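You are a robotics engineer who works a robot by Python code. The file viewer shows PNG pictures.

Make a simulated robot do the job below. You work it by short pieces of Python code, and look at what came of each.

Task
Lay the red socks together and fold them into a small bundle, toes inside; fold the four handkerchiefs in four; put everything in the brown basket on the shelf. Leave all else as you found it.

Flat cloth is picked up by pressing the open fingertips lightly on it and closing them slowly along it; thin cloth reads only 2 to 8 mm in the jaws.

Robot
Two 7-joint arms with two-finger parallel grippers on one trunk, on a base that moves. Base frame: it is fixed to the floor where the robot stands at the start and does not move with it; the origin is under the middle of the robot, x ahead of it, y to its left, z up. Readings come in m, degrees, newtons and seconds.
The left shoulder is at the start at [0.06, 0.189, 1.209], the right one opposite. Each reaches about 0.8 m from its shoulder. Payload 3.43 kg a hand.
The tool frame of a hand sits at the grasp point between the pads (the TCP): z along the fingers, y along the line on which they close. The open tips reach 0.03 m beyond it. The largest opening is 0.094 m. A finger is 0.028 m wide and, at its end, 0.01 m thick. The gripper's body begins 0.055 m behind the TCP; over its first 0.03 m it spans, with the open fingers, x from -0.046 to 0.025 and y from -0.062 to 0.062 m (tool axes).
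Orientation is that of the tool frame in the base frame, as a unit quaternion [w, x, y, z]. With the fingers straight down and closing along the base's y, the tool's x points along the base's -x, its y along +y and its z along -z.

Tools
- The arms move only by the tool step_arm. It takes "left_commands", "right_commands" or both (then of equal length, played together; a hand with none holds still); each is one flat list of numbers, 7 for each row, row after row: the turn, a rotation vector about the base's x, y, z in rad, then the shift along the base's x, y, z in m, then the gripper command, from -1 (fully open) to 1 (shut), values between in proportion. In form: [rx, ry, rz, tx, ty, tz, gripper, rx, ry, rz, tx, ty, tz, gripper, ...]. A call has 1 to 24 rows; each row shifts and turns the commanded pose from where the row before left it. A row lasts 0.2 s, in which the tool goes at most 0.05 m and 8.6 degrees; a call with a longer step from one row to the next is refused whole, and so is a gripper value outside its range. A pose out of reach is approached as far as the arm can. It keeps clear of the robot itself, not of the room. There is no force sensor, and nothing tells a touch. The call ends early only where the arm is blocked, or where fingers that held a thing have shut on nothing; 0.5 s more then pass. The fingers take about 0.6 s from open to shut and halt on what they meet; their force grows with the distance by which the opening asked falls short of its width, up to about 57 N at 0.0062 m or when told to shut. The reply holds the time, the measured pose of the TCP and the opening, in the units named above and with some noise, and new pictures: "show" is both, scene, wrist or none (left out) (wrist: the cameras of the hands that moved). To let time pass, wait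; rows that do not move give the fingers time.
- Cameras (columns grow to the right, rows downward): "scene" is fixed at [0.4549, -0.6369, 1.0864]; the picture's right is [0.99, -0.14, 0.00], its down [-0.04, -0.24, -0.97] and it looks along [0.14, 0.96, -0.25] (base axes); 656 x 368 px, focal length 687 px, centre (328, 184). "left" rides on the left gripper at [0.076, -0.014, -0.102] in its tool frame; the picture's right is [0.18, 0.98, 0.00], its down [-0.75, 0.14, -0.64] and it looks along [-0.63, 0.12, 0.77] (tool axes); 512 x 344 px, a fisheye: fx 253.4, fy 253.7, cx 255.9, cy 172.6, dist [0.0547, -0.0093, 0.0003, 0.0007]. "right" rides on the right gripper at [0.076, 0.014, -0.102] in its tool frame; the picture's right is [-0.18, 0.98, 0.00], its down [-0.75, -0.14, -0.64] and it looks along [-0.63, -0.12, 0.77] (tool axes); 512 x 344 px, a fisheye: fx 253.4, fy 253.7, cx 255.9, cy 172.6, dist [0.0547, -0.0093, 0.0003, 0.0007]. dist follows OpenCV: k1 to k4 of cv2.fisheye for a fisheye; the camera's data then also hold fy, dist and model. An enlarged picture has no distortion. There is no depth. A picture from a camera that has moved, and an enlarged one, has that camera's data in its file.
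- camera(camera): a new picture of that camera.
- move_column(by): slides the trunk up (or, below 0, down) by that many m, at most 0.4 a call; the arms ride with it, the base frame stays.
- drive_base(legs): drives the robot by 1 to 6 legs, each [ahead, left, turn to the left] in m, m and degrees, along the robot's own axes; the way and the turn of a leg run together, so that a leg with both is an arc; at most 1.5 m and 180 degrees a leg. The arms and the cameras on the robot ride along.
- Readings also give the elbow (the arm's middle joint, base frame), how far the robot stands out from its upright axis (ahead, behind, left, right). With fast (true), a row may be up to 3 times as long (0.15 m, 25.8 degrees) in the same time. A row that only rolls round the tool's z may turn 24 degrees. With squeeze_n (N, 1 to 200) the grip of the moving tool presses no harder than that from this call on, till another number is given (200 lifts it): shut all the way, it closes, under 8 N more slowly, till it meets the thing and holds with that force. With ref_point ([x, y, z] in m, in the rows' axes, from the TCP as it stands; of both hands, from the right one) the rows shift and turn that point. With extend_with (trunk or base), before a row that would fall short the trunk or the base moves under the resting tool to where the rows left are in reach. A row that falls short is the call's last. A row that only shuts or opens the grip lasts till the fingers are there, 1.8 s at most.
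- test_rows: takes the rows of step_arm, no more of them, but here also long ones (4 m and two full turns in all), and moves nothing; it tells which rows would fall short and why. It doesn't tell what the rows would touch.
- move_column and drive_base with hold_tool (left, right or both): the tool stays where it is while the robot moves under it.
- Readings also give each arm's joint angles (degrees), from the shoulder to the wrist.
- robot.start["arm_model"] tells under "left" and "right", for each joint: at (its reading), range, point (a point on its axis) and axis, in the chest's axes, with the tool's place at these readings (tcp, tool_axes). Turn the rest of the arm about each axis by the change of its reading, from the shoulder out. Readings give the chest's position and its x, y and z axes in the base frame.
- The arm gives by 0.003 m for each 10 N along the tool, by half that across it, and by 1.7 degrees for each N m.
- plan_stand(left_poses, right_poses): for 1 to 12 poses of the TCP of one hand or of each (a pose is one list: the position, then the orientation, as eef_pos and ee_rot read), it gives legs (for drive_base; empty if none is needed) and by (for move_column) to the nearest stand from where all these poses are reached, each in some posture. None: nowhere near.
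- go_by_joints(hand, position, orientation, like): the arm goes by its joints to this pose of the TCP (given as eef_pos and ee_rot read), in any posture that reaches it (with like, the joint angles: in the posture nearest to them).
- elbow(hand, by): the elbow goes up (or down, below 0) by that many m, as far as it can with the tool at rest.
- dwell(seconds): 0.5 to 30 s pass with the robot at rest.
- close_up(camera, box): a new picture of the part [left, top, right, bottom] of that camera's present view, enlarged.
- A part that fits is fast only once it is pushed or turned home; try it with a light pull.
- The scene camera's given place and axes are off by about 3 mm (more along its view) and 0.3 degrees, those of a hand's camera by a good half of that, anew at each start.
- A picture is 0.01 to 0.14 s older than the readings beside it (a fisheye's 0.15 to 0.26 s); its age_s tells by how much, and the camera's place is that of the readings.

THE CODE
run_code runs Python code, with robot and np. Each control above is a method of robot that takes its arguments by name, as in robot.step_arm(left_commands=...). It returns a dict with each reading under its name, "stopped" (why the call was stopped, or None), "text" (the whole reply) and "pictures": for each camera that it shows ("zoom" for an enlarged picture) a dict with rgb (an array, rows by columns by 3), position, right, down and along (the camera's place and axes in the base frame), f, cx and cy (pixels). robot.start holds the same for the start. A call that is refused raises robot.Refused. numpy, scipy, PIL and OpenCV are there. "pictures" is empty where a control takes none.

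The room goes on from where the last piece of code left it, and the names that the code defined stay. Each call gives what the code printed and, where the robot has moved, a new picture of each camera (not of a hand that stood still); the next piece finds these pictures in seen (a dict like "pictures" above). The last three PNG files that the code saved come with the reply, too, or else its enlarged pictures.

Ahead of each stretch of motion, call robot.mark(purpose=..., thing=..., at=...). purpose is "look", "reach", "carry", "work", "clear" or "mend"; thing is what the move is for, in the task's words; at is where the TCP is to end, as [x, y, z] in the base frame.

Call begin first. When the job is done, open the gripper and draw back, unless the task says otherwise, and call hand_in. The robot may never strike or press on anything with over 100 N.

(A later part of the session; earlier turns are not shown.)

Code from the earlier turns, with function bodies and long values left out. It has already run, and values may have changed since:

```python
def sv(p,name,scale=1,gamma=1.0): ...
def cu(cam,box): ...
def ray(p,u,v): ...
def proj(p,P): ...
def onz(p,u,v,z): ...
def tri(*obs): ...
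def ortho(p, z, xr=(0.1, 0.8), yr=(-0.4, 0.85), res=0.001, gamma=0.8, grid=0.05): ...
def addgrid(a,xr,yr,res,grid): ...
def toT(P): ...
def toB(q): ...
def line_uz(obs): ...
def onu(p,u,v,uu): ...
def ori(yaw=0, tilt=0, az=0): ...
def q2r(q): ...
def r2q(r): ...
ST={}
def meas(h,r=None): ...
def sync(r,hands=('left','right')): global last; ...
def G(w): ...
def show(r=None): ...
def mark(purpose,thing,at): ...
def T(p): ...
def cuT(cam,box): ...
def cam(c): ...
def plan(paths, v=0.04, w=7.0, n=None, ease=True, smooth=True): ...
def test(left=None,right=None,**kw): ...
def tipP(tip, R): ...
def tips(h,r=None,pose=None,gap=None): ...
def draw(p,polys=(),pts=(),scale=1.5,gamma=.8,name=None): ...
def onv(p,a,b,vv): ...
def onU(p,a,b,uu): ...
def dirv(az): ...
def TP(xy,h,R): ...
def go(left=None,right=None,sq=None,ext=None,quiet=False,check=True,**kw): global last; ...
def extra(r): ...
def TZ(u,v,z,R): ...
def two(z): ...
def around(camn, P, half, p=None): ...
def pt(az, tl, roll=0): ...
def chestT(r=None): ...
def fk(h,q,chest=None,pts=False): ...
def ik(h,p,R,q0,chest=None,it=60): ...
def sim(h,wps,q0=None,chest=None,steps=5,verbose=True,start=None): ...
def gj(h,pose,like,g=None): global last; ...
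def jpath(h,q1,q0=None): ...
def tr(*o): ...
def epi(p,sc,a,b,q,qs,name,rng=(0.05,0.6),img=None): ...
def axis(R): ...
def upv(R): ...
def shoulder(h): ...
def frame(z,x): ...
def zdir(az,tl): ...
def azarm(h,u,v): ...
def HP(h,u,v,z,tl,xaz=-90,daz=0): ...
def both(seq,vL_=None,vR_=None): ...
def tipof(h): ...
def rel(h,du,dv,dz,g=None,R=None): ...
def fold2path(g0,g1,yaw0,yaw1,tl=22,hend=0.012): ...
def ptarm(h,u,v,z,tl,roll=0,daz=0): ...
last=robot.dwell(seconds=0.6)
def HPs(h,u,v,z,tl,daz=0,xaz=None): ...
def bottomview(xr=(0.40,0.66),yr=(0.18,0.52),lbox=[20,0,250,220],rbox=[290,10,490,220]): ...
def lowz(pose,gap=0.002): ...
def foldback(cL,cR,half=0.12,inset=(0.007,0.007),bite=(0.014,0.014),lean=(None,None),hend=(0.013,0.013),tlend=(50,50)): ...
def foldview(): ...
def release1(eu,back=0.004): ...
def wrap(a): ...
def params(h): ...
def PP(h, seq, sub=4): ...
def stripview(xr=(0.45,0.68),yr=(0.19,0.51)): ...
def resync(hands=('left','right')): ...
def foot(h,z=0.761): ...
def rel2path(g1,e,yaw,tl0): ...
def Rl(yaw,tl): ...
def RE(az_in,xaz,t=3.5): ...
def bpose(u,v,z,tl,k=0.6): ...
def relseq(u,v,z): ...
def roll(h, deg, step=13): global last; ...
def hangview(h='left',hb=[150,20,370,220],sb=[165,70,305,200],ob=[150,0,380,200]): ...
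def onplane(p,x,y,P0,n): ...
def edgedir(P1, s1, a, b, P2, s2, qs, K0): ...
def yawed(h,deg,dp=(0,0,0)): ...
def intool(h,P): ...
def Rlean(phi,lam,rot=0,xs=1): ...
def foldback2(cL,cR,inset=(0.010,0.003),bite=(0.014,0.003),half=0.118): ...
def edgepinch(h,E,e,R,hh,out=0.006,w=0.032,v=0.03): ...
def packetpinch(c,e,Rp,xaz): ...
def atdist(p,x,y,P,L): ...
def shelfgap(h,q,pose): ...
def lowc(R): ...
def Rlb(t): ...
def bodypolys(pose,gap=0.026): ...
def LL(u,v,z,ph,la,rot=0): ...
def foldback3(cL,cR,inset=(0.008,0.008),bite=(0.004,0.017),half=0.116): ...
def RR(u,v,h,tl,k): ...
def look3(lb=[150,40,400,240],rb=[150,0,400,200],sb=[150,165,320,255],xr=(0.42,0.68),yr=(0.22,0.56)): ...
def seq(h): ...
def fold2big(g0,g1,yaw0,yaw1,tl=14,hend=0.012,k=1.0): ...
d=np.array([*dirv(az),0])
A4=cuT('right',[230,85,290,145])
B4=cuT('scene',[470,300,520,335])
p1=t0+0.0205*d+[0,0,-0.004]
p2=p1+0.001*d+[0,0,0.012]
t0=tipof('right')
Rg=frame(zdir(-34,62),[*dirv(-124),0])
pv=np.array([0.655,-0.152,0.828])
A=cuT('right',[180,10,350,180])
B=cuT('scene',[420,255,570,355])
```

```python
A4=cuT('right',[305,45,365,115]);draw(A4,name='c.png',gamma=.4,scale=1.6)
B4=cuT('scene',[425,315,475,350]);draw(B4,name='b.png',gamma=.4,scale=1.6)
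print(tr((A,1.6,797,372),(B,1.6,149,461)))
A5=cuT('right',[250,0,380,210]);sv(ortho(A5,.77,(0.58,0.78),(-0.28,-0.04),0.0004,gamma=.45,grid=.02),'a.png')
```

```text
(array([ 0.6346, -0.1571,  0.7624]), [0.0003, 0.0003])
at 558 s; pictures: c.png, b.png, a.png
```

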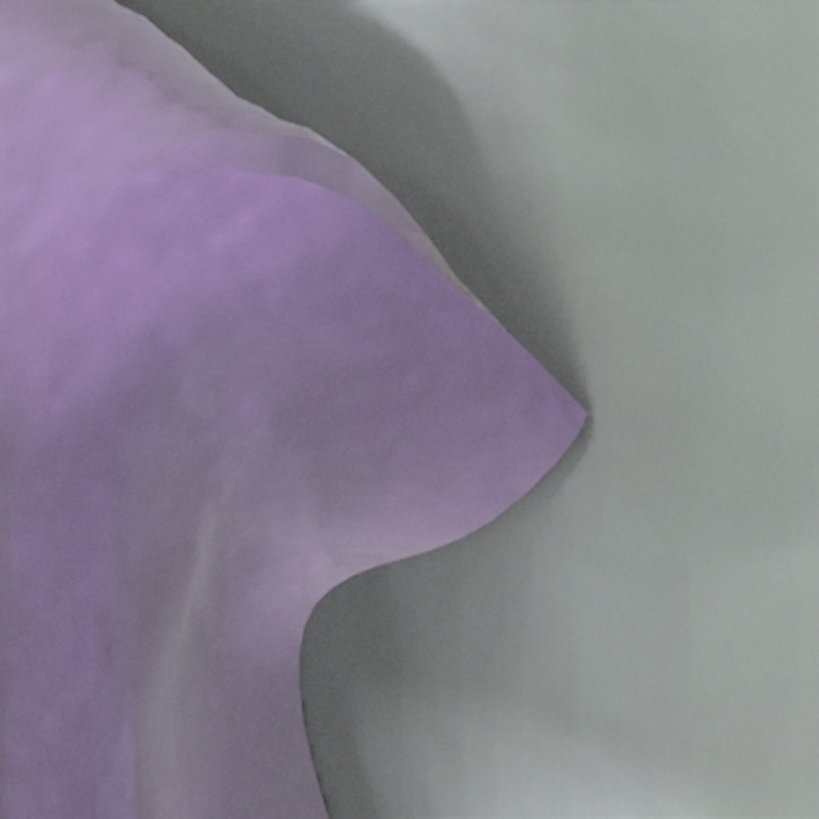

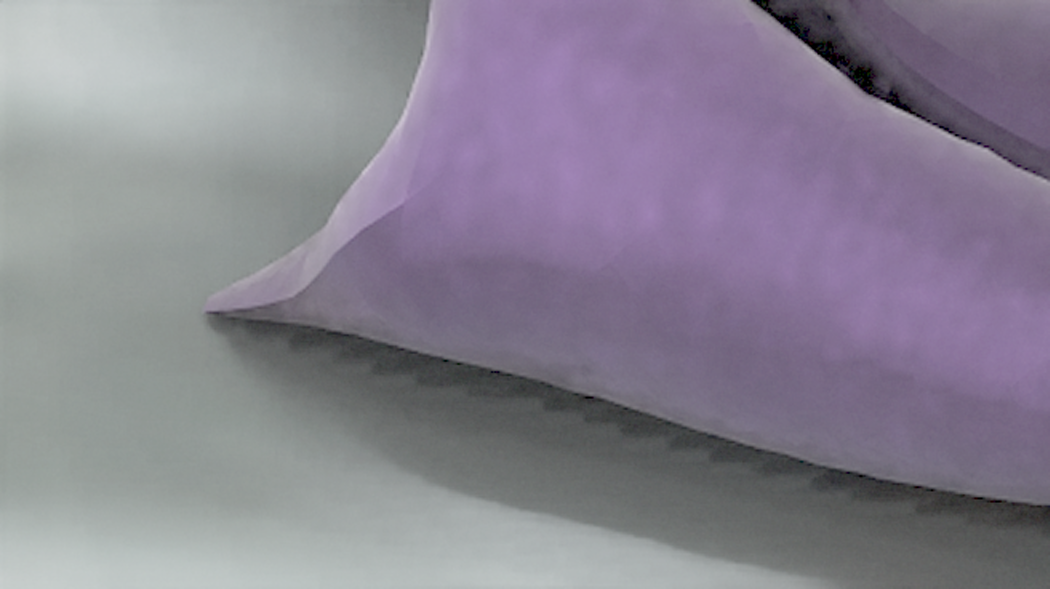

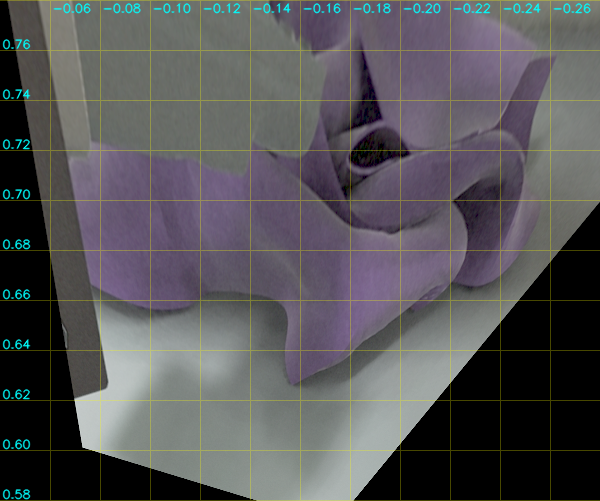

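```python
K4,e=tr((A,1.6,359,231),(B,1.6,557,383));print(K4,e)
edgedir(B,1.6,(556,380),(553,150),A,1.6,[(390,280),(420,335),(421,395),(400,460),(383,525),(368,590),(380,640),(410,720)],K4)
print(tr((A,1.6,476,437),(B,1.6,394,298)))
for a in [(395,490),(430,455),(410,510)]:
  for b in [(420,221),(490,240),(550,258)]:
    X,e=tr((A,1.6,*a),(B,1.6,*b));
    if e[0]<0.002: print(a,b,X,e)
A4=cuT('right',[235,70,305,160]);draw(A4,name='c.png',gamma=.4,scale=1.6)
```

```text
[ 0.679  -0.2119  0.7942] [0.0001, 0.0001]
(390, 280) [ 0.6844 -0.2044  0.7898] az 54.0 el -25.0 len 0.01
(420, 335) [ 0.6909 -0.1955  0.7853] az 54.0 el -24.0 len 0.022
(421, 395) [ 0.6969 -0.1866  0.7869] az 55.0 el -13.0 len 0.032
(400, 460) [ 0.7025 -0.1777  0.7938] az 55.0 el -1.0 len 0.041
(383, 525) [ 0.7086 -0.1681  0.8001] az 56.0 el 6.0 len 0.053
(368, 590) [ 0.7152 -0.1578  0.8064] az 56.0 el 11.0 len 0.066
(380, 640) [ 0.7224 -0.1475  0.8059] az 56.0 el 9.0 len 0.079
(410, 720) [ 0.7362 -0.128   0.8024] az 56.0 el 5.0 len 0.102
(array([ 0.6735, -0.1717,  0.7928]), [0.0005, 0.0005])
(395, 490) (420, 221) [ 0.6796 -0.1697  0.8065] [0.0006, 0.0006]
(395, 490) (490, 240) [ 0.693  -0.1715  0.8012] [0.0002, 0.0002]
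(395, 490) (550, 258) [ 0.7046 -0.1731  0.7964] [0.0, 0.0]
(410, 510) (420, 221) [ 0.6822 -0.1659  0.8044] [0.0004, 0.0004]
(410, 510) (490, 240) [ 0.6959 -0.1674  0.7989] [0.0001, 0.0001]
(410, 510) (550, 258) [ 0.7078 -0.1687  0.7939] [0.0001, 0.0001]
at 558 s; pictures: c.png
```

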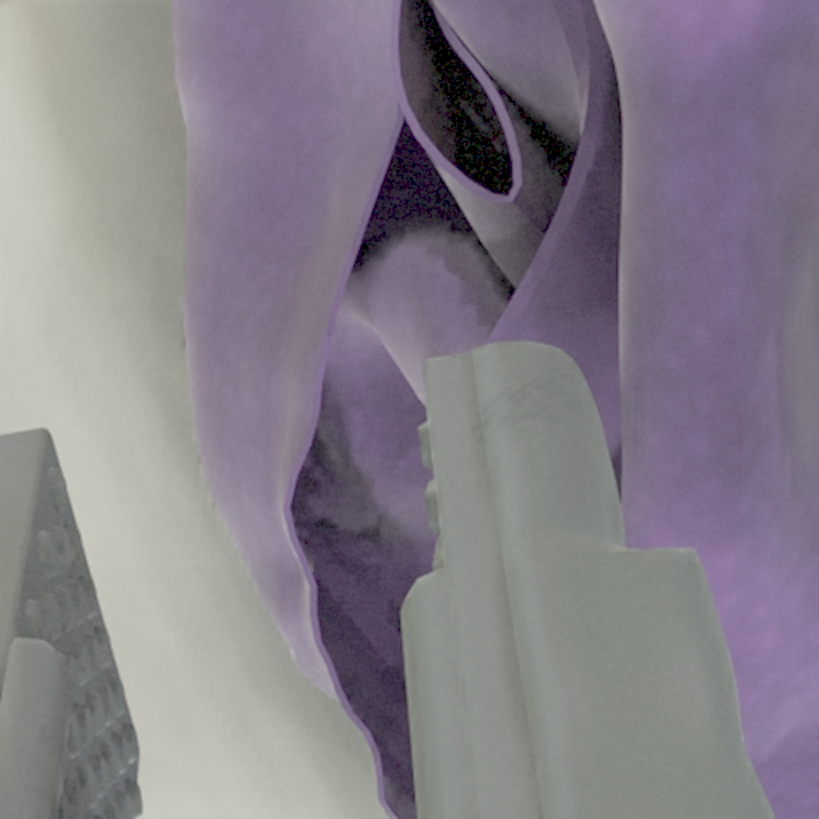

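```python
az=-34;d=np.array([*dirv(az),0]);Rg=frame(zdir(az,60),[*dirv(az-90),0])
Pe=np.array([0.7215,-0.1485,0.806])
p1=Pe-0.018*d+[0,0,0.006];p2=Pe+0.016*d+[0,0,-0.004]
wr=[(tipP(p1,Rg),Rg,G(.022)),(tipP(p2,Rg),Rg,G(.022))]
q=np.array(last['right_joint angles'])
for w_ in wr:
    q=sim('right',[w_],q0=q,verbose=False)[1];print(q.round(),shelfgap('right',q,w_),lowz(w_,.022))
mark('reach','purple handkerchief, raised edge',wr[-1][0])
go(right=wr,v=[0.02,0.012])
A=cuT('right',[200,50,320,170]);draw(A,name='c.png',gamma=.45,scale=1.6)
B=cuT('scene',[440,255,570,345]);draw(B,name='b.png',gamma=.45,scale=1.6)
```

```text
[  22.   78.   32.   43.   19.  -34. -100.] 0.118 (0.0418, 0.0348, 0.088)
[  23.   90.   21.   34.   23.  -26. -105.] 0.113 (0.0318, 0.0248, 0.078)
left T [0.444  0.5487 0.9506] err [ 1.3 -0.6  1.5] rot err 0.3 gap 0.039 J [5.1, 23.5, 31.3, 120.6, 2.2, -9.4, -7.5] elb [0.337 0.539 1.417]
right T [ 0.7132 -0.1424  0.8193] err [-0.1  0.5  2.3] rot err 0.2 gap 0.021 J [22.7, 88.1, 22.2, 35.1, 22.0, -26.7, -104.1] elb [0.397 0.028 1.126]
t 559.4 stopped None chest [0.067  0.3307 1.2082]
at 559 s; pictures: scene, right, c.png, b.png
```

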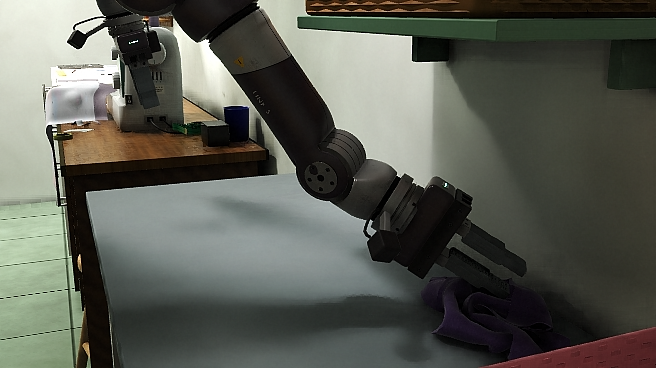

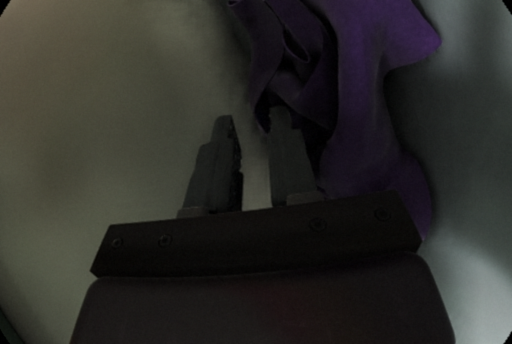

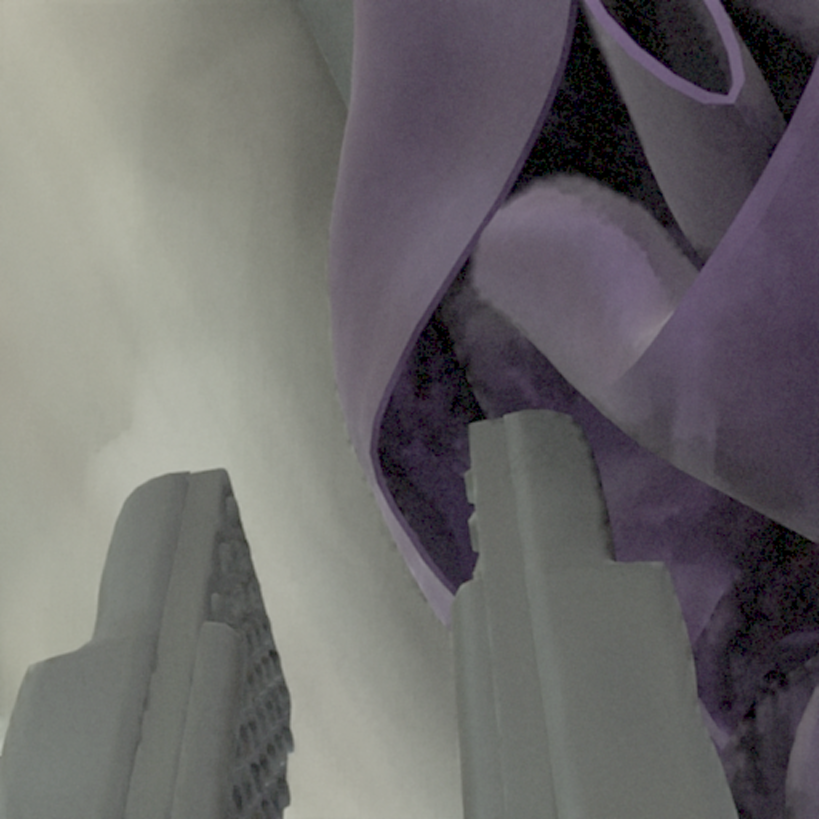

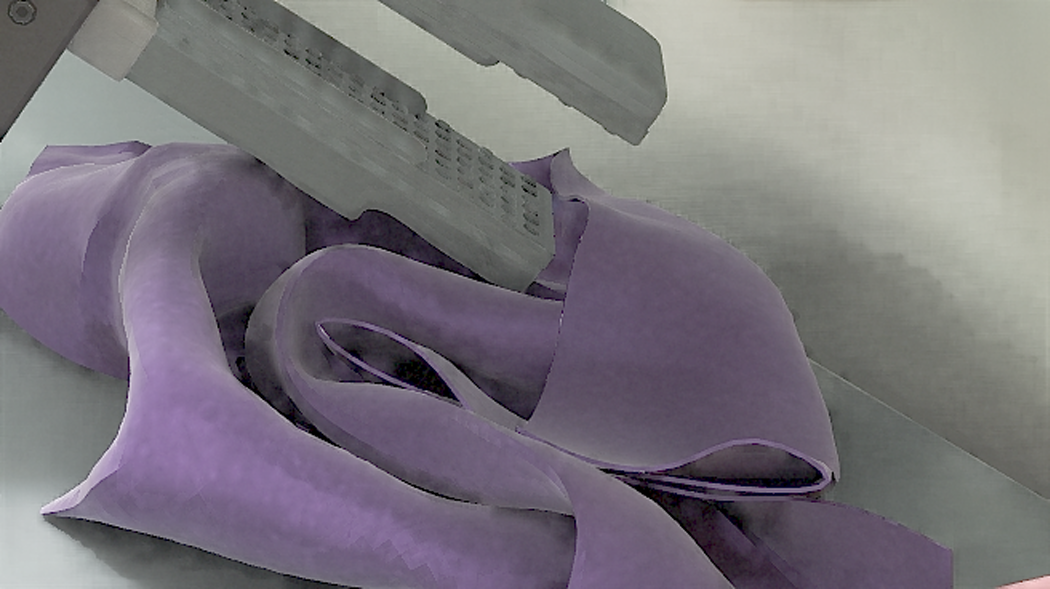

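```python
for a,b in [((373,445),(588,205)),((380,480),(580,199)),((450,590),(558,195)),((420,330),(578,240)),((480,230),(565,295))]:
    X,e=tr((A,1.6,*a),(B,1.6,*b));print(a,b,X,e,intool('right',X))
B4=cuT('scene',[490,270,535,305]);draw(B4,name='b.png',gamma=.4,scale=1.6,polys=tips('right'))
A4=cuT('right',[240,90,300,150]);draw(A4,name='c.png',gamma=.4,scale=1.6)
```

```text
(373, 445) (588, 205) [ 0.7274 -0.1667  0.8033] [0.0009, 0.0009] [ 0.0121  0.0012 -0.    ]
(380, 480) (580, 199) [ 0.7282 -0.1637  0.8034] [0.0006, 0.0006] [ 0.0092  0.0016 -0.001 ]
(450, 590) (558, 195) [ 0.7328 -0.152   0.7994] [0.0001, 0.0001] [-0.0031  0.0065 -0.0013]
(420, 330) (578, 240) [ 0.7205 -0.173   0.7993] [0.0025, 0.0025] [0.0212 0.0057 0.0001]
(480, 230) (565, 295) [ 0.715  -0.1778  0.7929] [0.0023, 0.0023] [0.0283 0.0122 0.0016]
at 559 s; pictures: b.png, c.png
```

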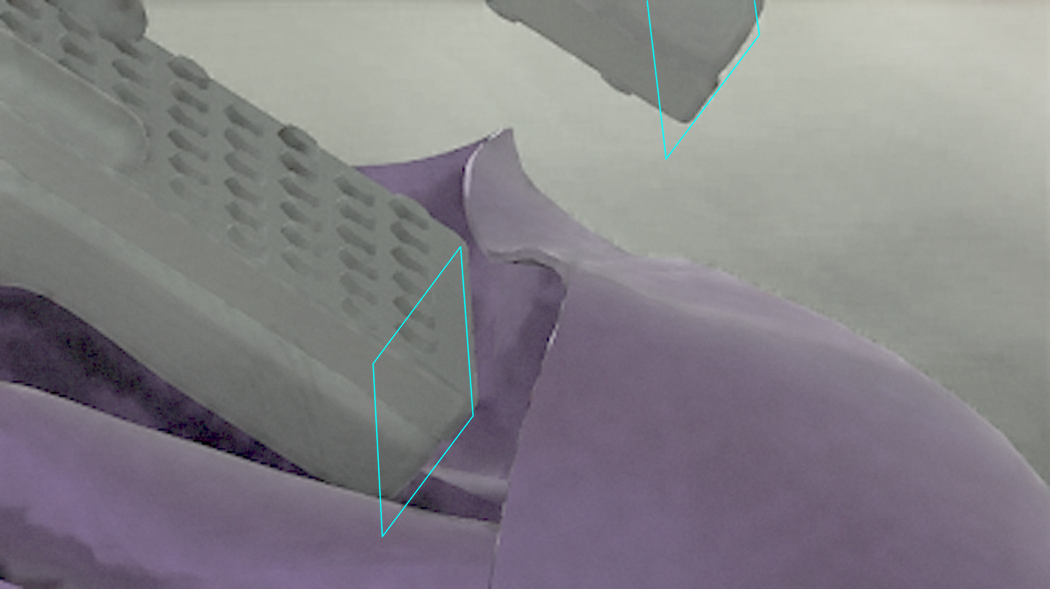

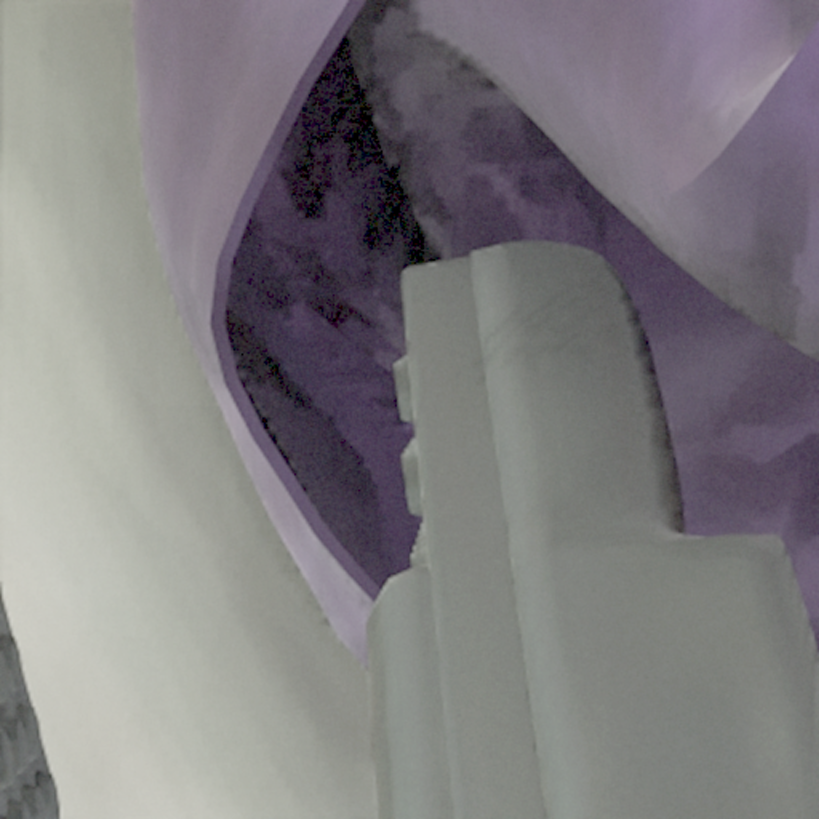

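```python
t0=tipof('right');lf=np.array([*dirv(az+90),0])
p1=t0-0.003*d-0.003*lf+[0,0,-0.007];p2=p1+0.019*d+[0,0,-0.004]
wr=[(tipP(p1,Rg),Rg),(tipP(p2,Rg),Rg)];print(sim('right',wr,verbose=False),lowz(wr[-1],.022))
go(right=wr,n=[2,3])
A=cuT('right',[200,50,320,170]);draw(A,name='c.png',gamma=.45,scale=1.6)
B=cuT('scene',[470,260,570,330]);draw(B,name='b.png',gamma=.45,scale=1.6)
```

```text
(np.True_, array([  23.3148,   99.7364,   11.7819,   27.7641,   26.3524,  -20.9228, -109.5569])) (0.0208, 0.0138, 0.067)
left T [0.444  0.5487 0.9506] err [ 1.3 -0.6  1.5] rot err 0.3 gap 0.039 J [5.1, 23.5, 31.3, 120.6, 2.2, -9.4, -7.5] elb [0.337 0.539 1.417]
right T [ 0.725  -0.1541  0.8084] err [0.2 0.2 2.4] rot err 0.2 gap 0.021 J [23.3, 97.6, 13.5, 29.0, 25.5, -21.7, -108.5] elb [0.393 0.026 1.098]
t 560.9 stopped None chest [0.067  0.3306 1.2082]
at 561 s; pictures: scene, right, c.png, b.png
```

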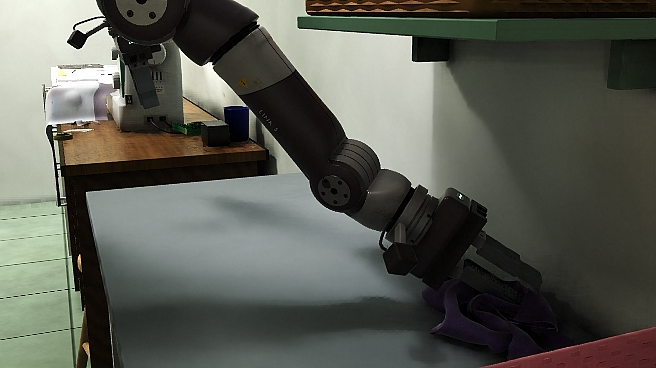

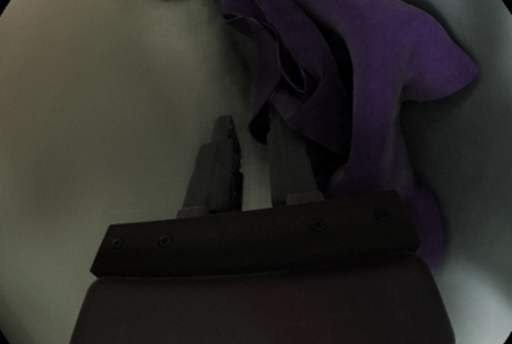

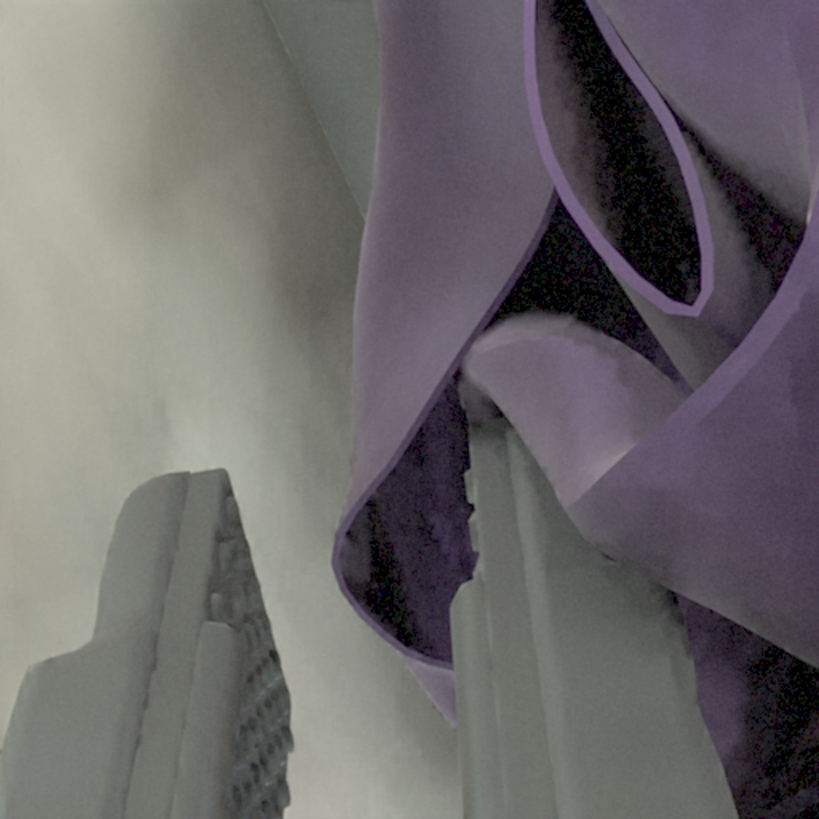

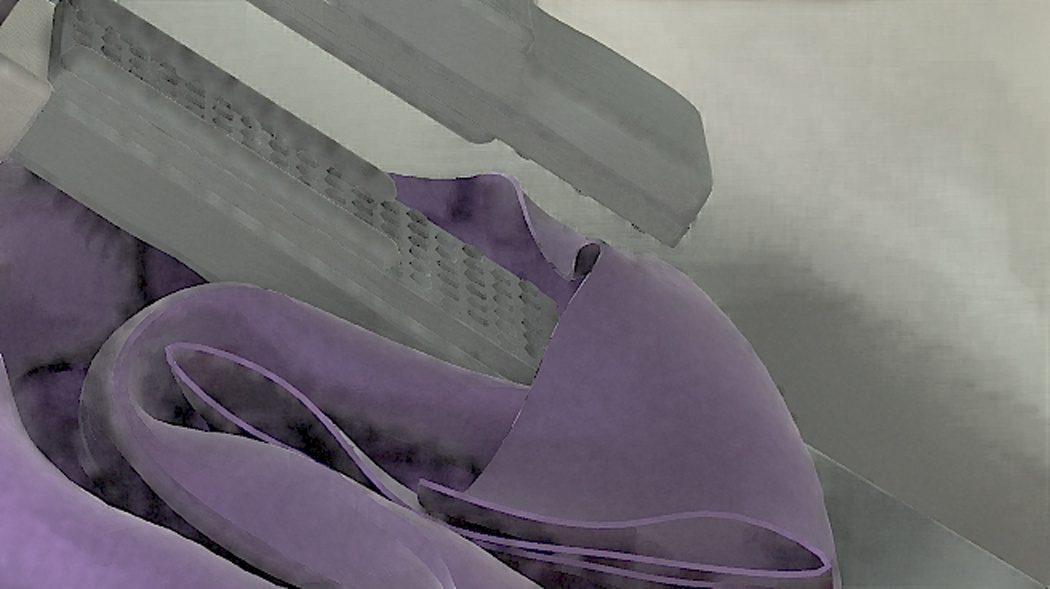

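```python
X,e=tr((A,1.6,335,555),(B,1.6,597,243));print(X,e,intool('right',X))
t0=tipof('right')
mark('work','purple handkerchief, grip its edge',tipP(t0+0.005*axis(Rg),Rg))
go(right=[(tipP(t0+0.005*axis(Rg),Rg),Rg,G(.016)),(None,None,1),(None,None,1)],n=[1,2,2],ease=False)
print(last['right_finger_gap'])
A=cuT('right',[200,50,320,170]);draw(A,name='c.png',gamma=.45,scale=1.6)
B=cuT('scene',[470,260,570,330]);draw(B,name='b.png',gamma=.45,scale=1.6)
```

```text
[ 0.7423 -0.1709  0.7995] [0.0012, 0.0012] [ 0.0042 -0.0041 -0.005 ]
left T [0.4441 0.5487 0.9506] err [ 1.3 -0.6  1.5] rot err 0.4 gap 0.039 J [5.1, 23.5, 31.3, 120.6, 2.2, -9.4, -7.5] elb [0.337 0.539 1.417]
right T [ 0.7285 -0.1566  0.8058] err [0.1 0.2 2.3] rot err 0.3 gap 0.0018 J [23.4, 101.0, 9.9, 27.4, 27.6, -19.9, -110.7] elb [0.391 0.026 1.089]
t 567.0 stopped None chest [0.067  0.3306 1.2082]
0.0018
at 567 s; pictures: scene, right, c.png, b.png
```

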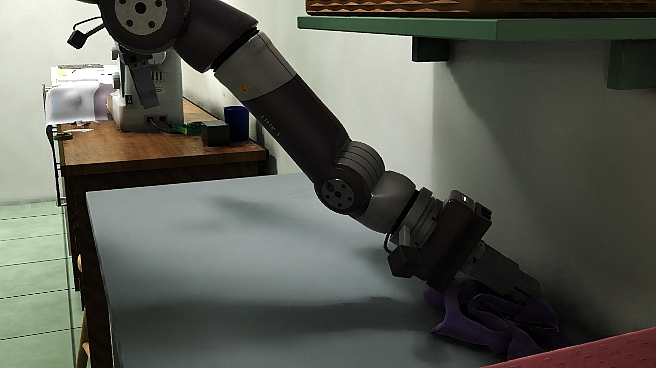

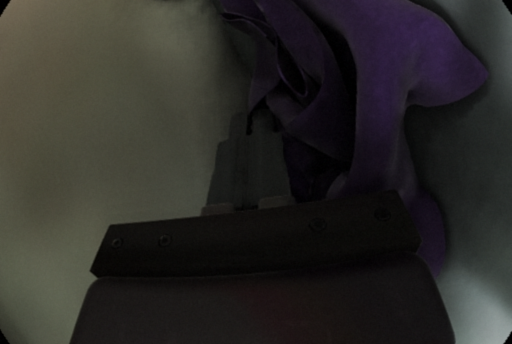

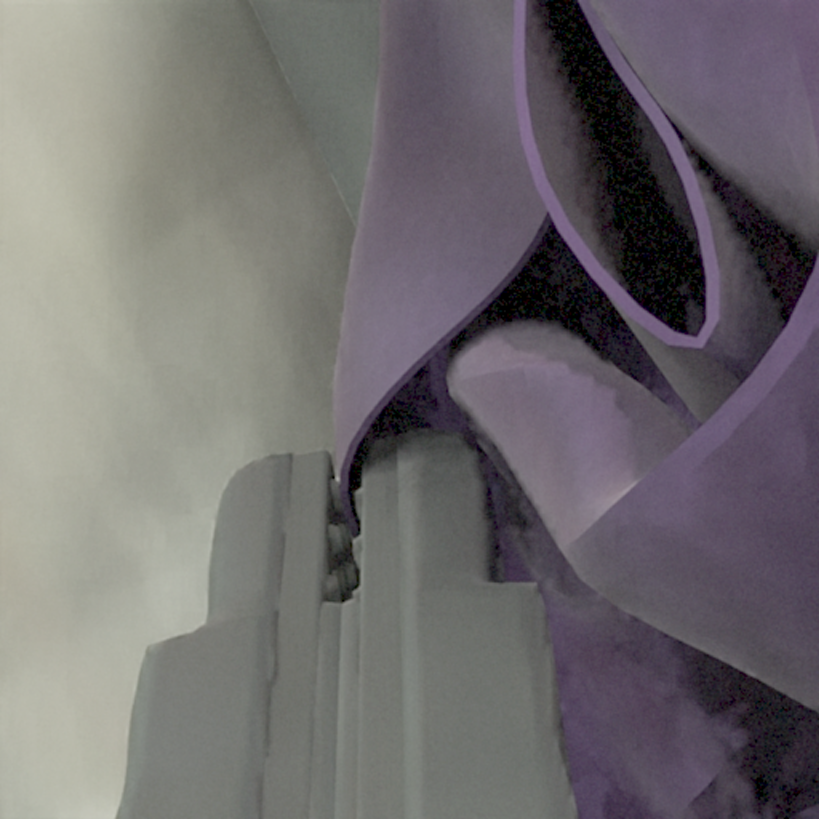

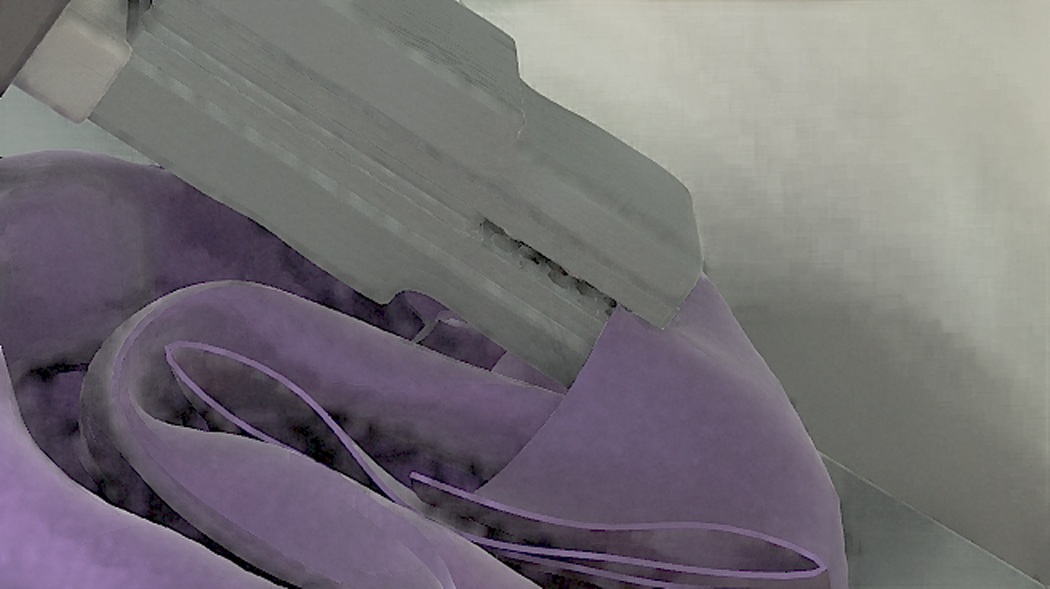

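```python
print(params('right'),params('left'))
sR=[(0.70,-0.135,0.865,56,-126,-4),(0.615,-0.02,0.935,48,-145,0),(0.54,0.13,1.02,34,-190,0),(0.53,0.265,1.10,22,-232,0)]
wr=PP('right',sR,sub=3);q=np.array(last['right_joint angles'])
lo=np.array([0.592,-0.30,1.064]);hi=np.array([0.79,0.126,1.125])
for w_ in wr:
    q=sim('right',[w_],q0=q,verbose=False)[1];bp=np.vstack(bodypolys(w_[:2],.002)+[w_[0]+w_[1].apply([[.1,0,-.1]])])
    print((w_[0]+.03*axis(w_[1])).round(3),q.round(),shelfgap('right',q,w_),np.linalg.norm(np.maximum(0,np.maximum(lo-bp,bp-hi)),axis=1).min().round(3))
sL=[(0.448,0.545,0.925,26,176,0),(0.446,0.52,0.95,42,160,-10),(0.443,0.47,0.99,57,140,-26),(0.44,0.42,1.02,68,124,-38)]
wl=PP('left',sL,sub=3);sim('left',wl)
```

```text
[np.float64(0.7499414616039715), np.float64(-0.17130266192883725), np.float64(0.7885), np.float64(59.999999999999986), np.float64(-124.0), np.float64(-7.441162388299432), 1.0] [np.float64(0.45), np.float64(0.5499999999999999), np.float64(0.92), np.float64(14.0), np.float64(180.0), np.float64(0.056606386966990385), 0.14893617021276595]
[ 0.737 -0.166  0.815] [  24.   87.   22.   35.   19.  -24. -103.] 0.103 0.137
[ 0.72  -0.153  0.84 ] [ 24.  73.  31.  44.  14. -27. -97.] 0.091 0.109
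[ 0.7   -0.135  0.865] [ 24.  62.  38.  53.  10. -29. -92.] 0.088 0.081
[ 0.675 -0.107  0.888] [ 23.  50.  44.  63.   5. -31. -85.] 0.084 0.053
[ 0.644 -0.065  0.911] [ 21.  38.  49.  74.   2. -33. -75.] 0.082 0.025
[ 0.615 -0.02   0.935] [ 18.  27.  52.  85.   0. -32. -63.] 0.078 0.006
[0.585 0.028 0.962] [ 14.  17.  53.  95.   0. -28. -46.] 0.085 0.013
[0.556 0.08  0.991] [  8.   7.  51. 104.   0. -21. -18.] 0.105 0.046
[0.54 0.13 1.02] [  1.   1.  47. 108.   0. -10.  10.] 0.115 0.068
[0.535 0.177 1.047] [ -5.   1.  38. 111.  12.  -0.  21.] 0.123 0.077
[0.531 0.222 1.074] [-11.  26. -13. 135.  -0.   6.  53.] 0.147 0.103
[0.53  0.265 1.1  ] [-17.  26. -16. 129.  -0.  19.  71.] 0.181 0.131
left [0.44  0.548 0.949] q [  5.  23.  34. 122.  -0. -16.  -6.] err 0.0001 wrist [0.379 0.543 1.145] elb [0.337 0.539 1.414]
left [0.438 0.547 0.95 ] q [  5.  21.  36. 124.  -0. -23.  -7.] err 0.0000 wrist [0.363 0.54  1.141] elb [0.336 0.537 1.412]
left [0.435 0.544 0.952] q [  5.  20.  39. 126.  -0. -31.  -9.] err 0.0001 wrist [0.345 0.537 1.136] elb [0.334 0.536 1.409]
left [0.432 0.539 0.956] q [  5.  19.  42. 127.  -2. -40. -12.] err 0.0001 wrist [0.326 0.536 1.132] elb [0.333 0.536 1.404]
left [0.429 0.532 0.964] q [  6.  18.  46. 129.  -8. -49. -15.] err 0.0002 wrist [0.307 0.539 1.128] elb [0.33  0.542 1.4  ]
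left [0.426 0.523 0.972] q [ 10.  17.  49. 130. -15. -57. -19.] err 0.0002 wrist [0.291 0.547 1.125] elb [0.328 0.553 1.395]
left [0.424 0.512 0.983] q [ 14.  16.  51. 130. -25. -62. -23.] err 0.0002 wrist [0.28  0.557 1.122] elb [0.324 0.568 1.391]
left [0.423 0.498 0.995] q [ 19.  17.  51. 129. -38. -65. -25.] err 0.0001 wrist [0.277 0.57  1.12 ] elb [0.321 0.585 1.389]
left [0.422 0.484 1.006] q [ 22.  18.  50. 128. -50. -67. -24.] err 0.0001 wrist [0.281 0.582 1.118] elb [0.32  0.598 1.388]
left [0.423 0.471 1.016] q [ 24.  20.  48. 127. -60. -68. -22.] err 0.0001 wrist [0.289 0.591 1.115] elb [0.322 0.605 1.385]
left [0.423 0.457 1.024] q [ 24.  22.  46. 125. -68. -69. -18.] err 0.0001 wrist [0.302 0.597 1.111] elb [0.326 0.608 1.383]
left [0.424 0.443 1.031] q [ 23.  24.  44. 123. -74. -71. -13.] err 0.0001 wrist [0.317 0.599 1.108] elb [0.333 0.606 1.38 ]
at 567 s; pictures: none, as the robot has not moved
```

```python
sR=[(0.69,-0.128,0.855,56,-128,-4),(0.585,-0.01,0.895,50,-165,0),(0.52,0.125,0.995,38,-218,0),(0.53,0.265,1.10,22,-232,0)]
wr=PP('right',sR,sub=3);q=np.array(last['right_joint angles']);mg=1
for w_ in wr:
    q=sim('right',[w_],q0=q,verbose=False)[1];bp=np.vstack(bodypolys(w_[:2],.002)+[w_[0]+w_[1].apply([[.1,0,-.1]])])
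    g=np.linalg.norm(np.maximum(0,np.maximum(lo-bp,bp-hi)),axis=1).min();mg=min(mg,g)
    print((w_[0]+.03*axis(w_[1])).round(3),q.round(),shelfgap('right',q,w_),g.round(3))
t=test(left=wl,right=wr,v=0.03)
```

```text
[ 0.735 -0.164  0.814] [  24.   86.   23.   35.   19.  -24. -102.] 0.104 0.137
[ 0.714 -0.148  0.836] [ 24.  73.  33.  45.  13. -28. -95.] 0.097 0.112
[ 0.69  -0.128  0.855] [ 24.  62.  40.  54.   9. -32. -90.] 0.101 0.09
[ 0.657 -0.097  0.869] [ 23.  51.  47.  64.   5. -36. -81.] 0.112 0.072
[ 0.618 -0.055  0.88 ] [ 21.  41.  54.  74.   1. -41. -66.] 0.125 0.055
[ 0.585 -0.01   0.895] [ 18.  31.  58.  85.   0. -44. -46.] 0.131 0.06
[0.556 0.033 0.922] [ 14.  21.  59.  95.   0. -42. -15.] 0.132 0.078
[0.531 0.079 0.958] [  9.   9.  57. 106.   0. -36.  21.] 0.138 0.064
[0.52  0.125 0.995] [  2.   2.  52. 113.   0. -24.  42.] 0.141 0.065
[0.52  0.171 1.029] [ -4.  -2.  45. 114.   0. -10.  54.] 0.139 0.072
[0.523 0.218 1.064] [-11.  19.   2. 132.   9.   0.  55.] 0.151 0.105
[0.53  0.265 1.1  ] [-17.  22.  -7. 125.  -0.  19.  71.] 0.181 0.131
N 28 every row is in reach
at 567 s; pictures: scene
```

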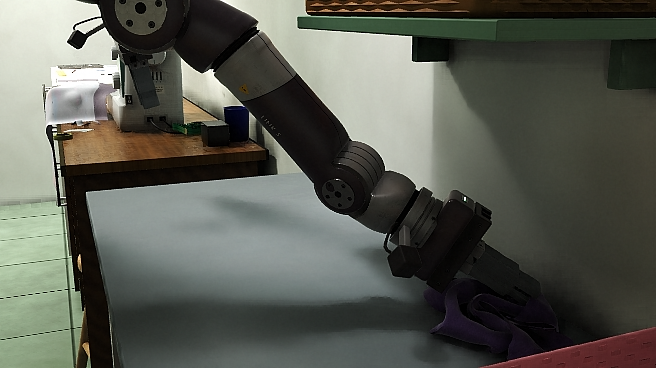

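```python
mark('carry','purple handkerchief, out from under the shelf',wr[-1][0])
go(left=wl,right=wr,v=0.03)
robot.dwell(seconds=2.0)
A=cuT('right',[130,0,380,200]);C=cuT('left',[110,0,400,200]);B=cuT('scene',[150,0,330,220])
draw(A,name='a.png',gamma=.45,scale=1.6);draw(B,name='b.png',gamma=.5,scale=1.6);draw(C,name='c.png',gamma=.45,scale=1.6)
```

```text
left T [0.4258 0.4429 1.0319] err [1.5 0.  0.7] rot err 0.2 gap 0.039 J [22.4, 24.1, 45.1, 122.0, -73.5, -70.7, -12.9] elb [0.334 0.606 1.382]
right T [0.52   0.2608 1.1305] err [ 0.7 -0.9  2.7] rot err 0.2 gap 0.0018 J [-16.8, 2.5, 29.1, 103.5, 0.0, 22.9, 70.2] elb [0.238 0.177 1.489]
t 574.4 stopped None chest [0.0659 0.3323 1.2126]
at 576 s; pictures: scene, right, left, a.png, b.png, c.png
```

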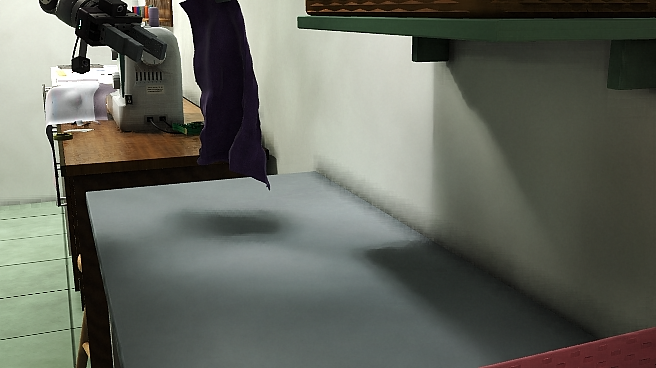

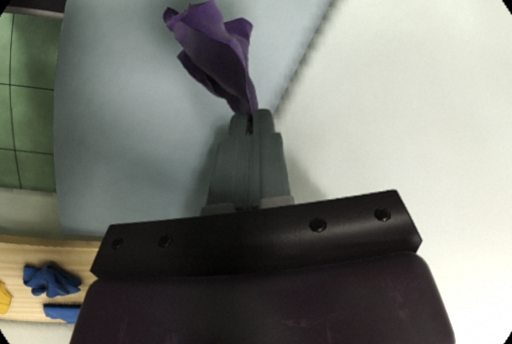

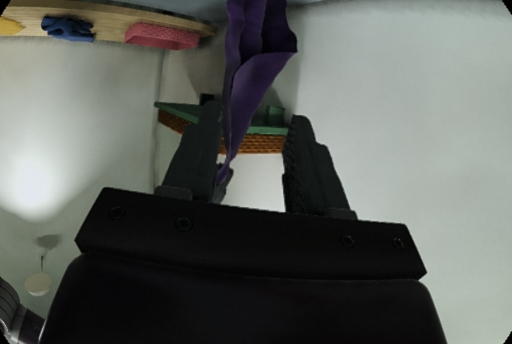

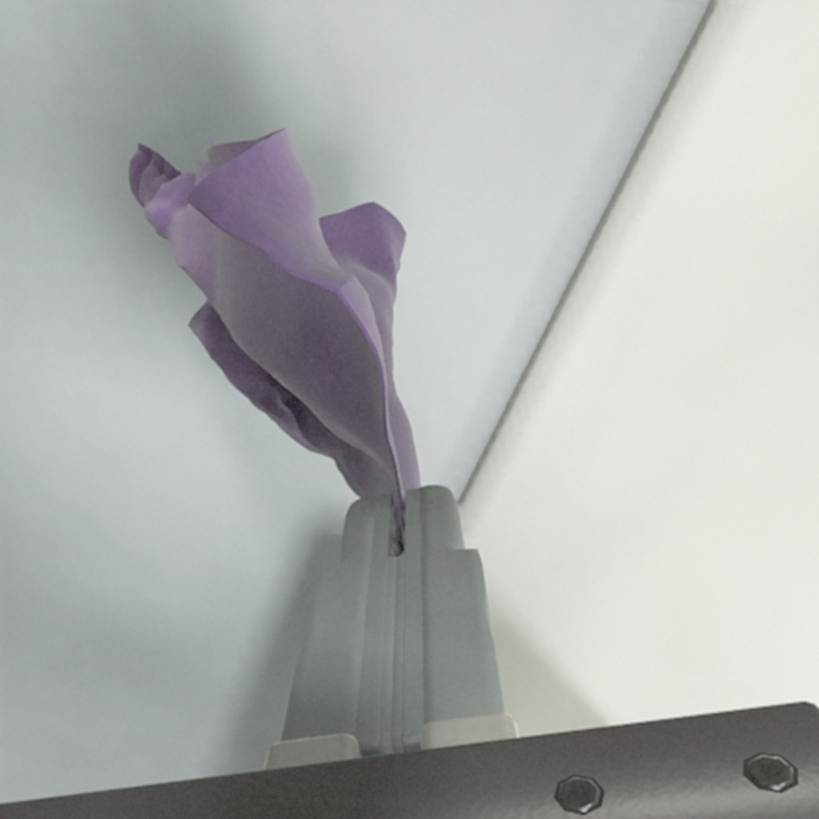

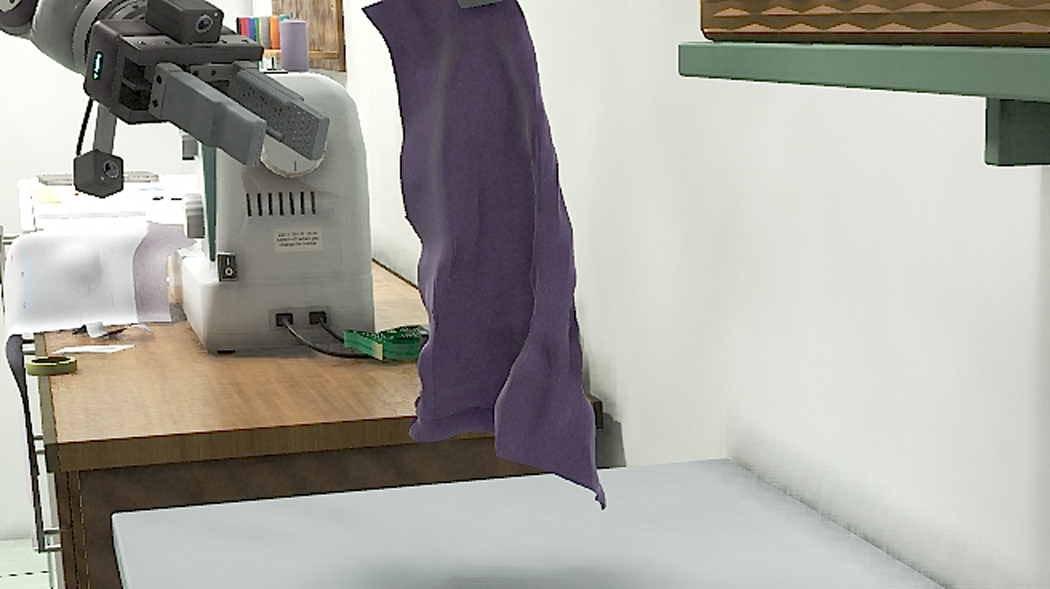

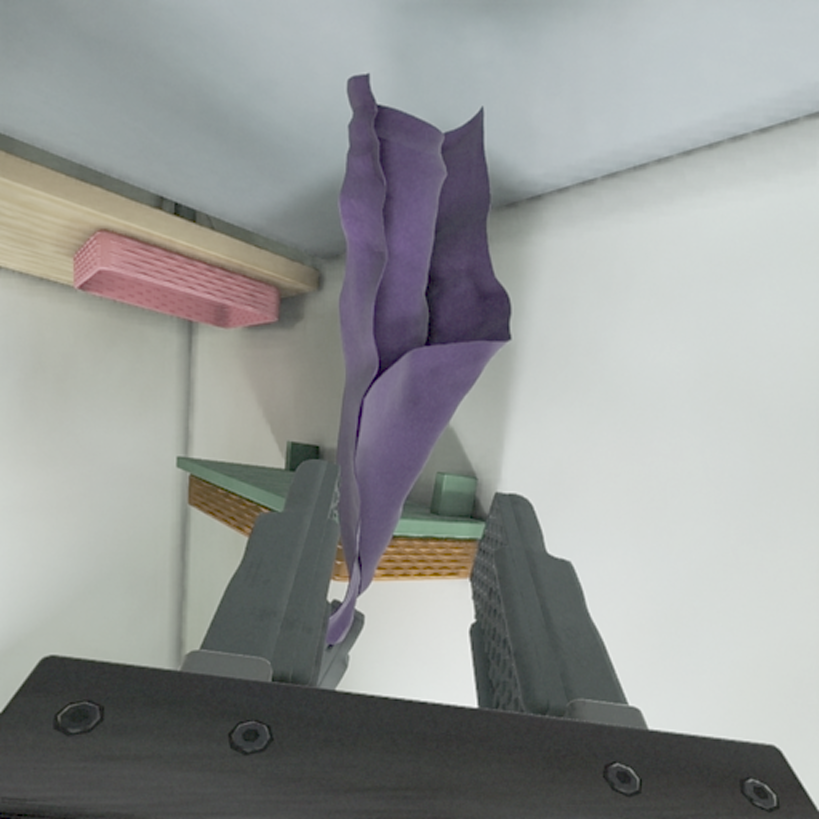

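```python
A=cuT('right',[170,0,290,125]);B=cuT('scene',[160,0,260,70]);C=cuT('left',[190,100,270,200])
draw(A,name='a.png',gamma=.4,scale=1.6);draw(B,name='b.png',gamma=.45,scale=1.6);draw(C,name='c.png',gamma=.4,scale=1.6)
```

```text
at 577 s; pictures: a.png, b.png, c.png
```

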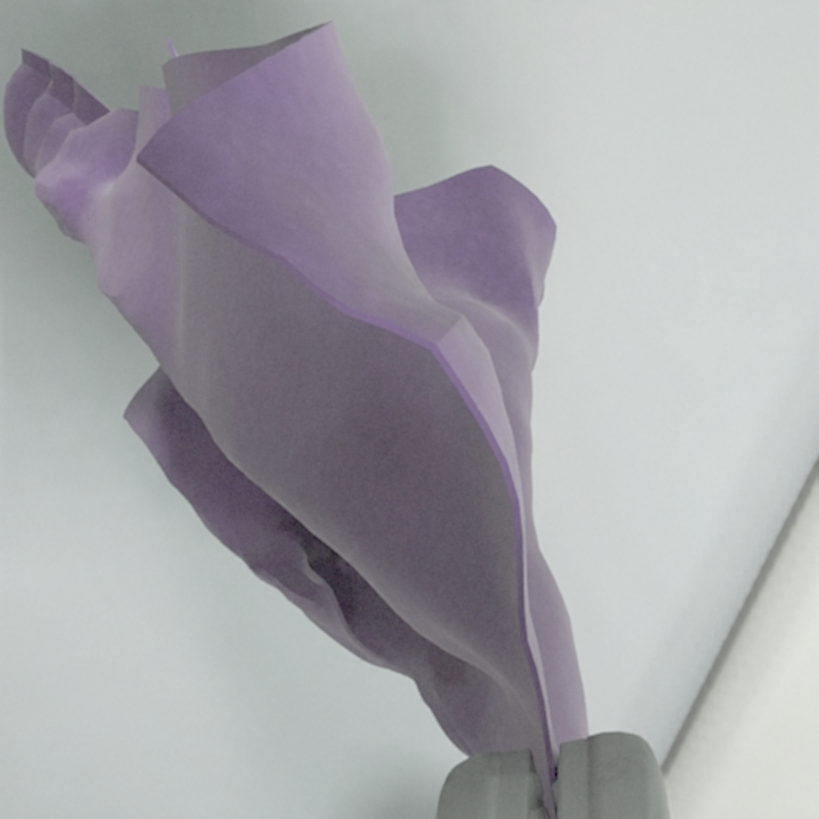

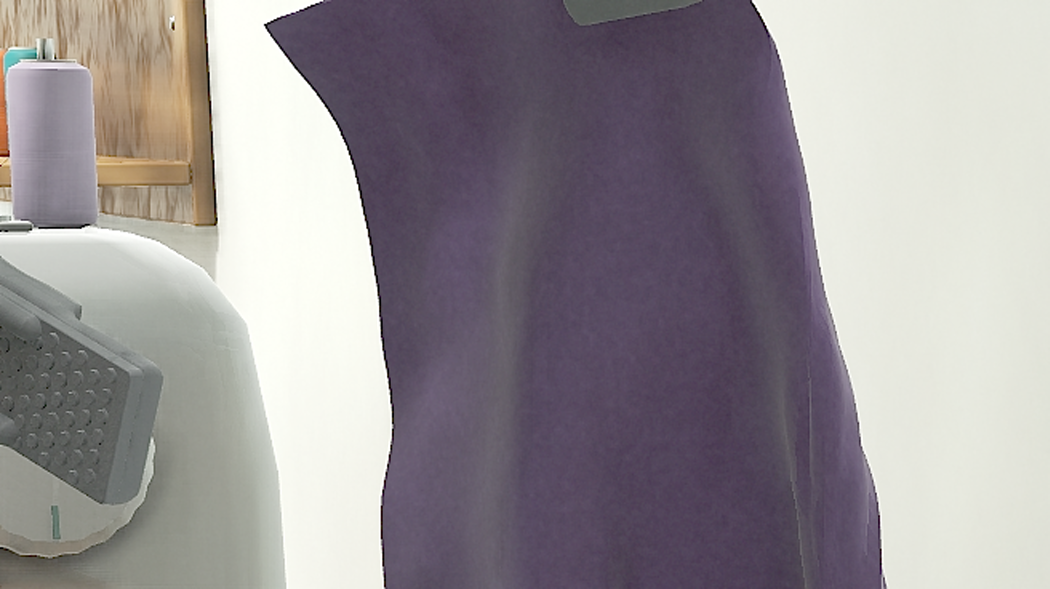

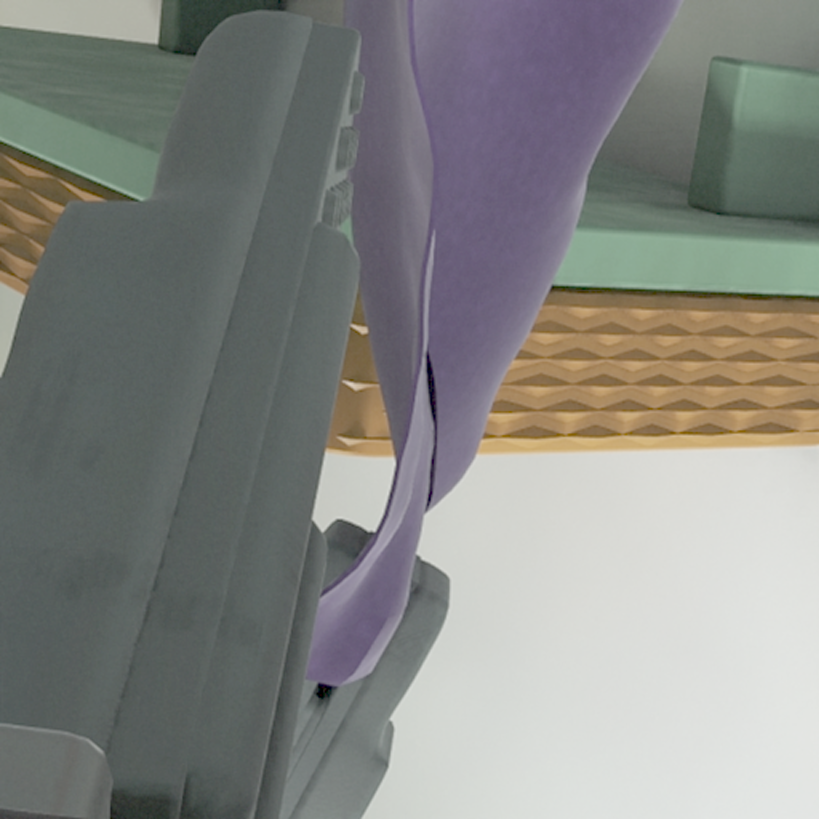

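```python
Kp,e=tr((A,1.6,138,158),(B,1.6,264,23));print(Kp,e)
print('top edge');edgedir(A,1.6,(138,158),(285,265),B,1.6,[(295,12),(330,1)],Kp)
print('side edge');edgedir(B,1.6,(264,23),(330,108),A,1.6,[(180,113),(230,80),(280,50),(330,22)],Kp)
print(tr((A,1.6,330,22),(B,1.6,345,135)))
print(tr((A,1.6,330,22),(B,1.6,330,108)))
print(proj(C,Kp)*1.6)
B2=cuT('scene',[170,0,240,5]);draw(B2,name='b.png',gamma=.45,scale=1.6)
print(tr((A,1.6,435,345),(C,1.6,360,678)))
```

```text
[0.4712 0.3096 1.0965] [0.0007, 0.0007]
top edge
(295, 12) [0.4771 0.3084 1.0984] az -11.0 el 18.0 len 0.006
(330, 1) [0.483  0.3074 1.1003] az -11.0 el 17.0 len 0.013
side edge
(180, 113) [0.4727 0.3137 1.0966] az 70.0 el 1.0 len 0.004
(230, 80) [0.4764 0.3171 1.0924] az 55.0 el -24.0 len 0.01
(280, 50) [0.4804 0.3205 1.0877] az 50.0 el -32.0 len 0.017
(330, 22) [0.4849 0.324  1.0826] az 47.0 el -35.0 len 0.024
(array([0.4868, 0.3241, 1.0776]), [0.0007, 0.0007])
(array([0.485 , 0.324 , 1.0824]), [0.0001, 0.0001])
[207.8142 646.7278]
(array([0.4958, 0.3079, 1.1038]), [0.0013, 0.0013])
at 577 s; pictures: b.png
```

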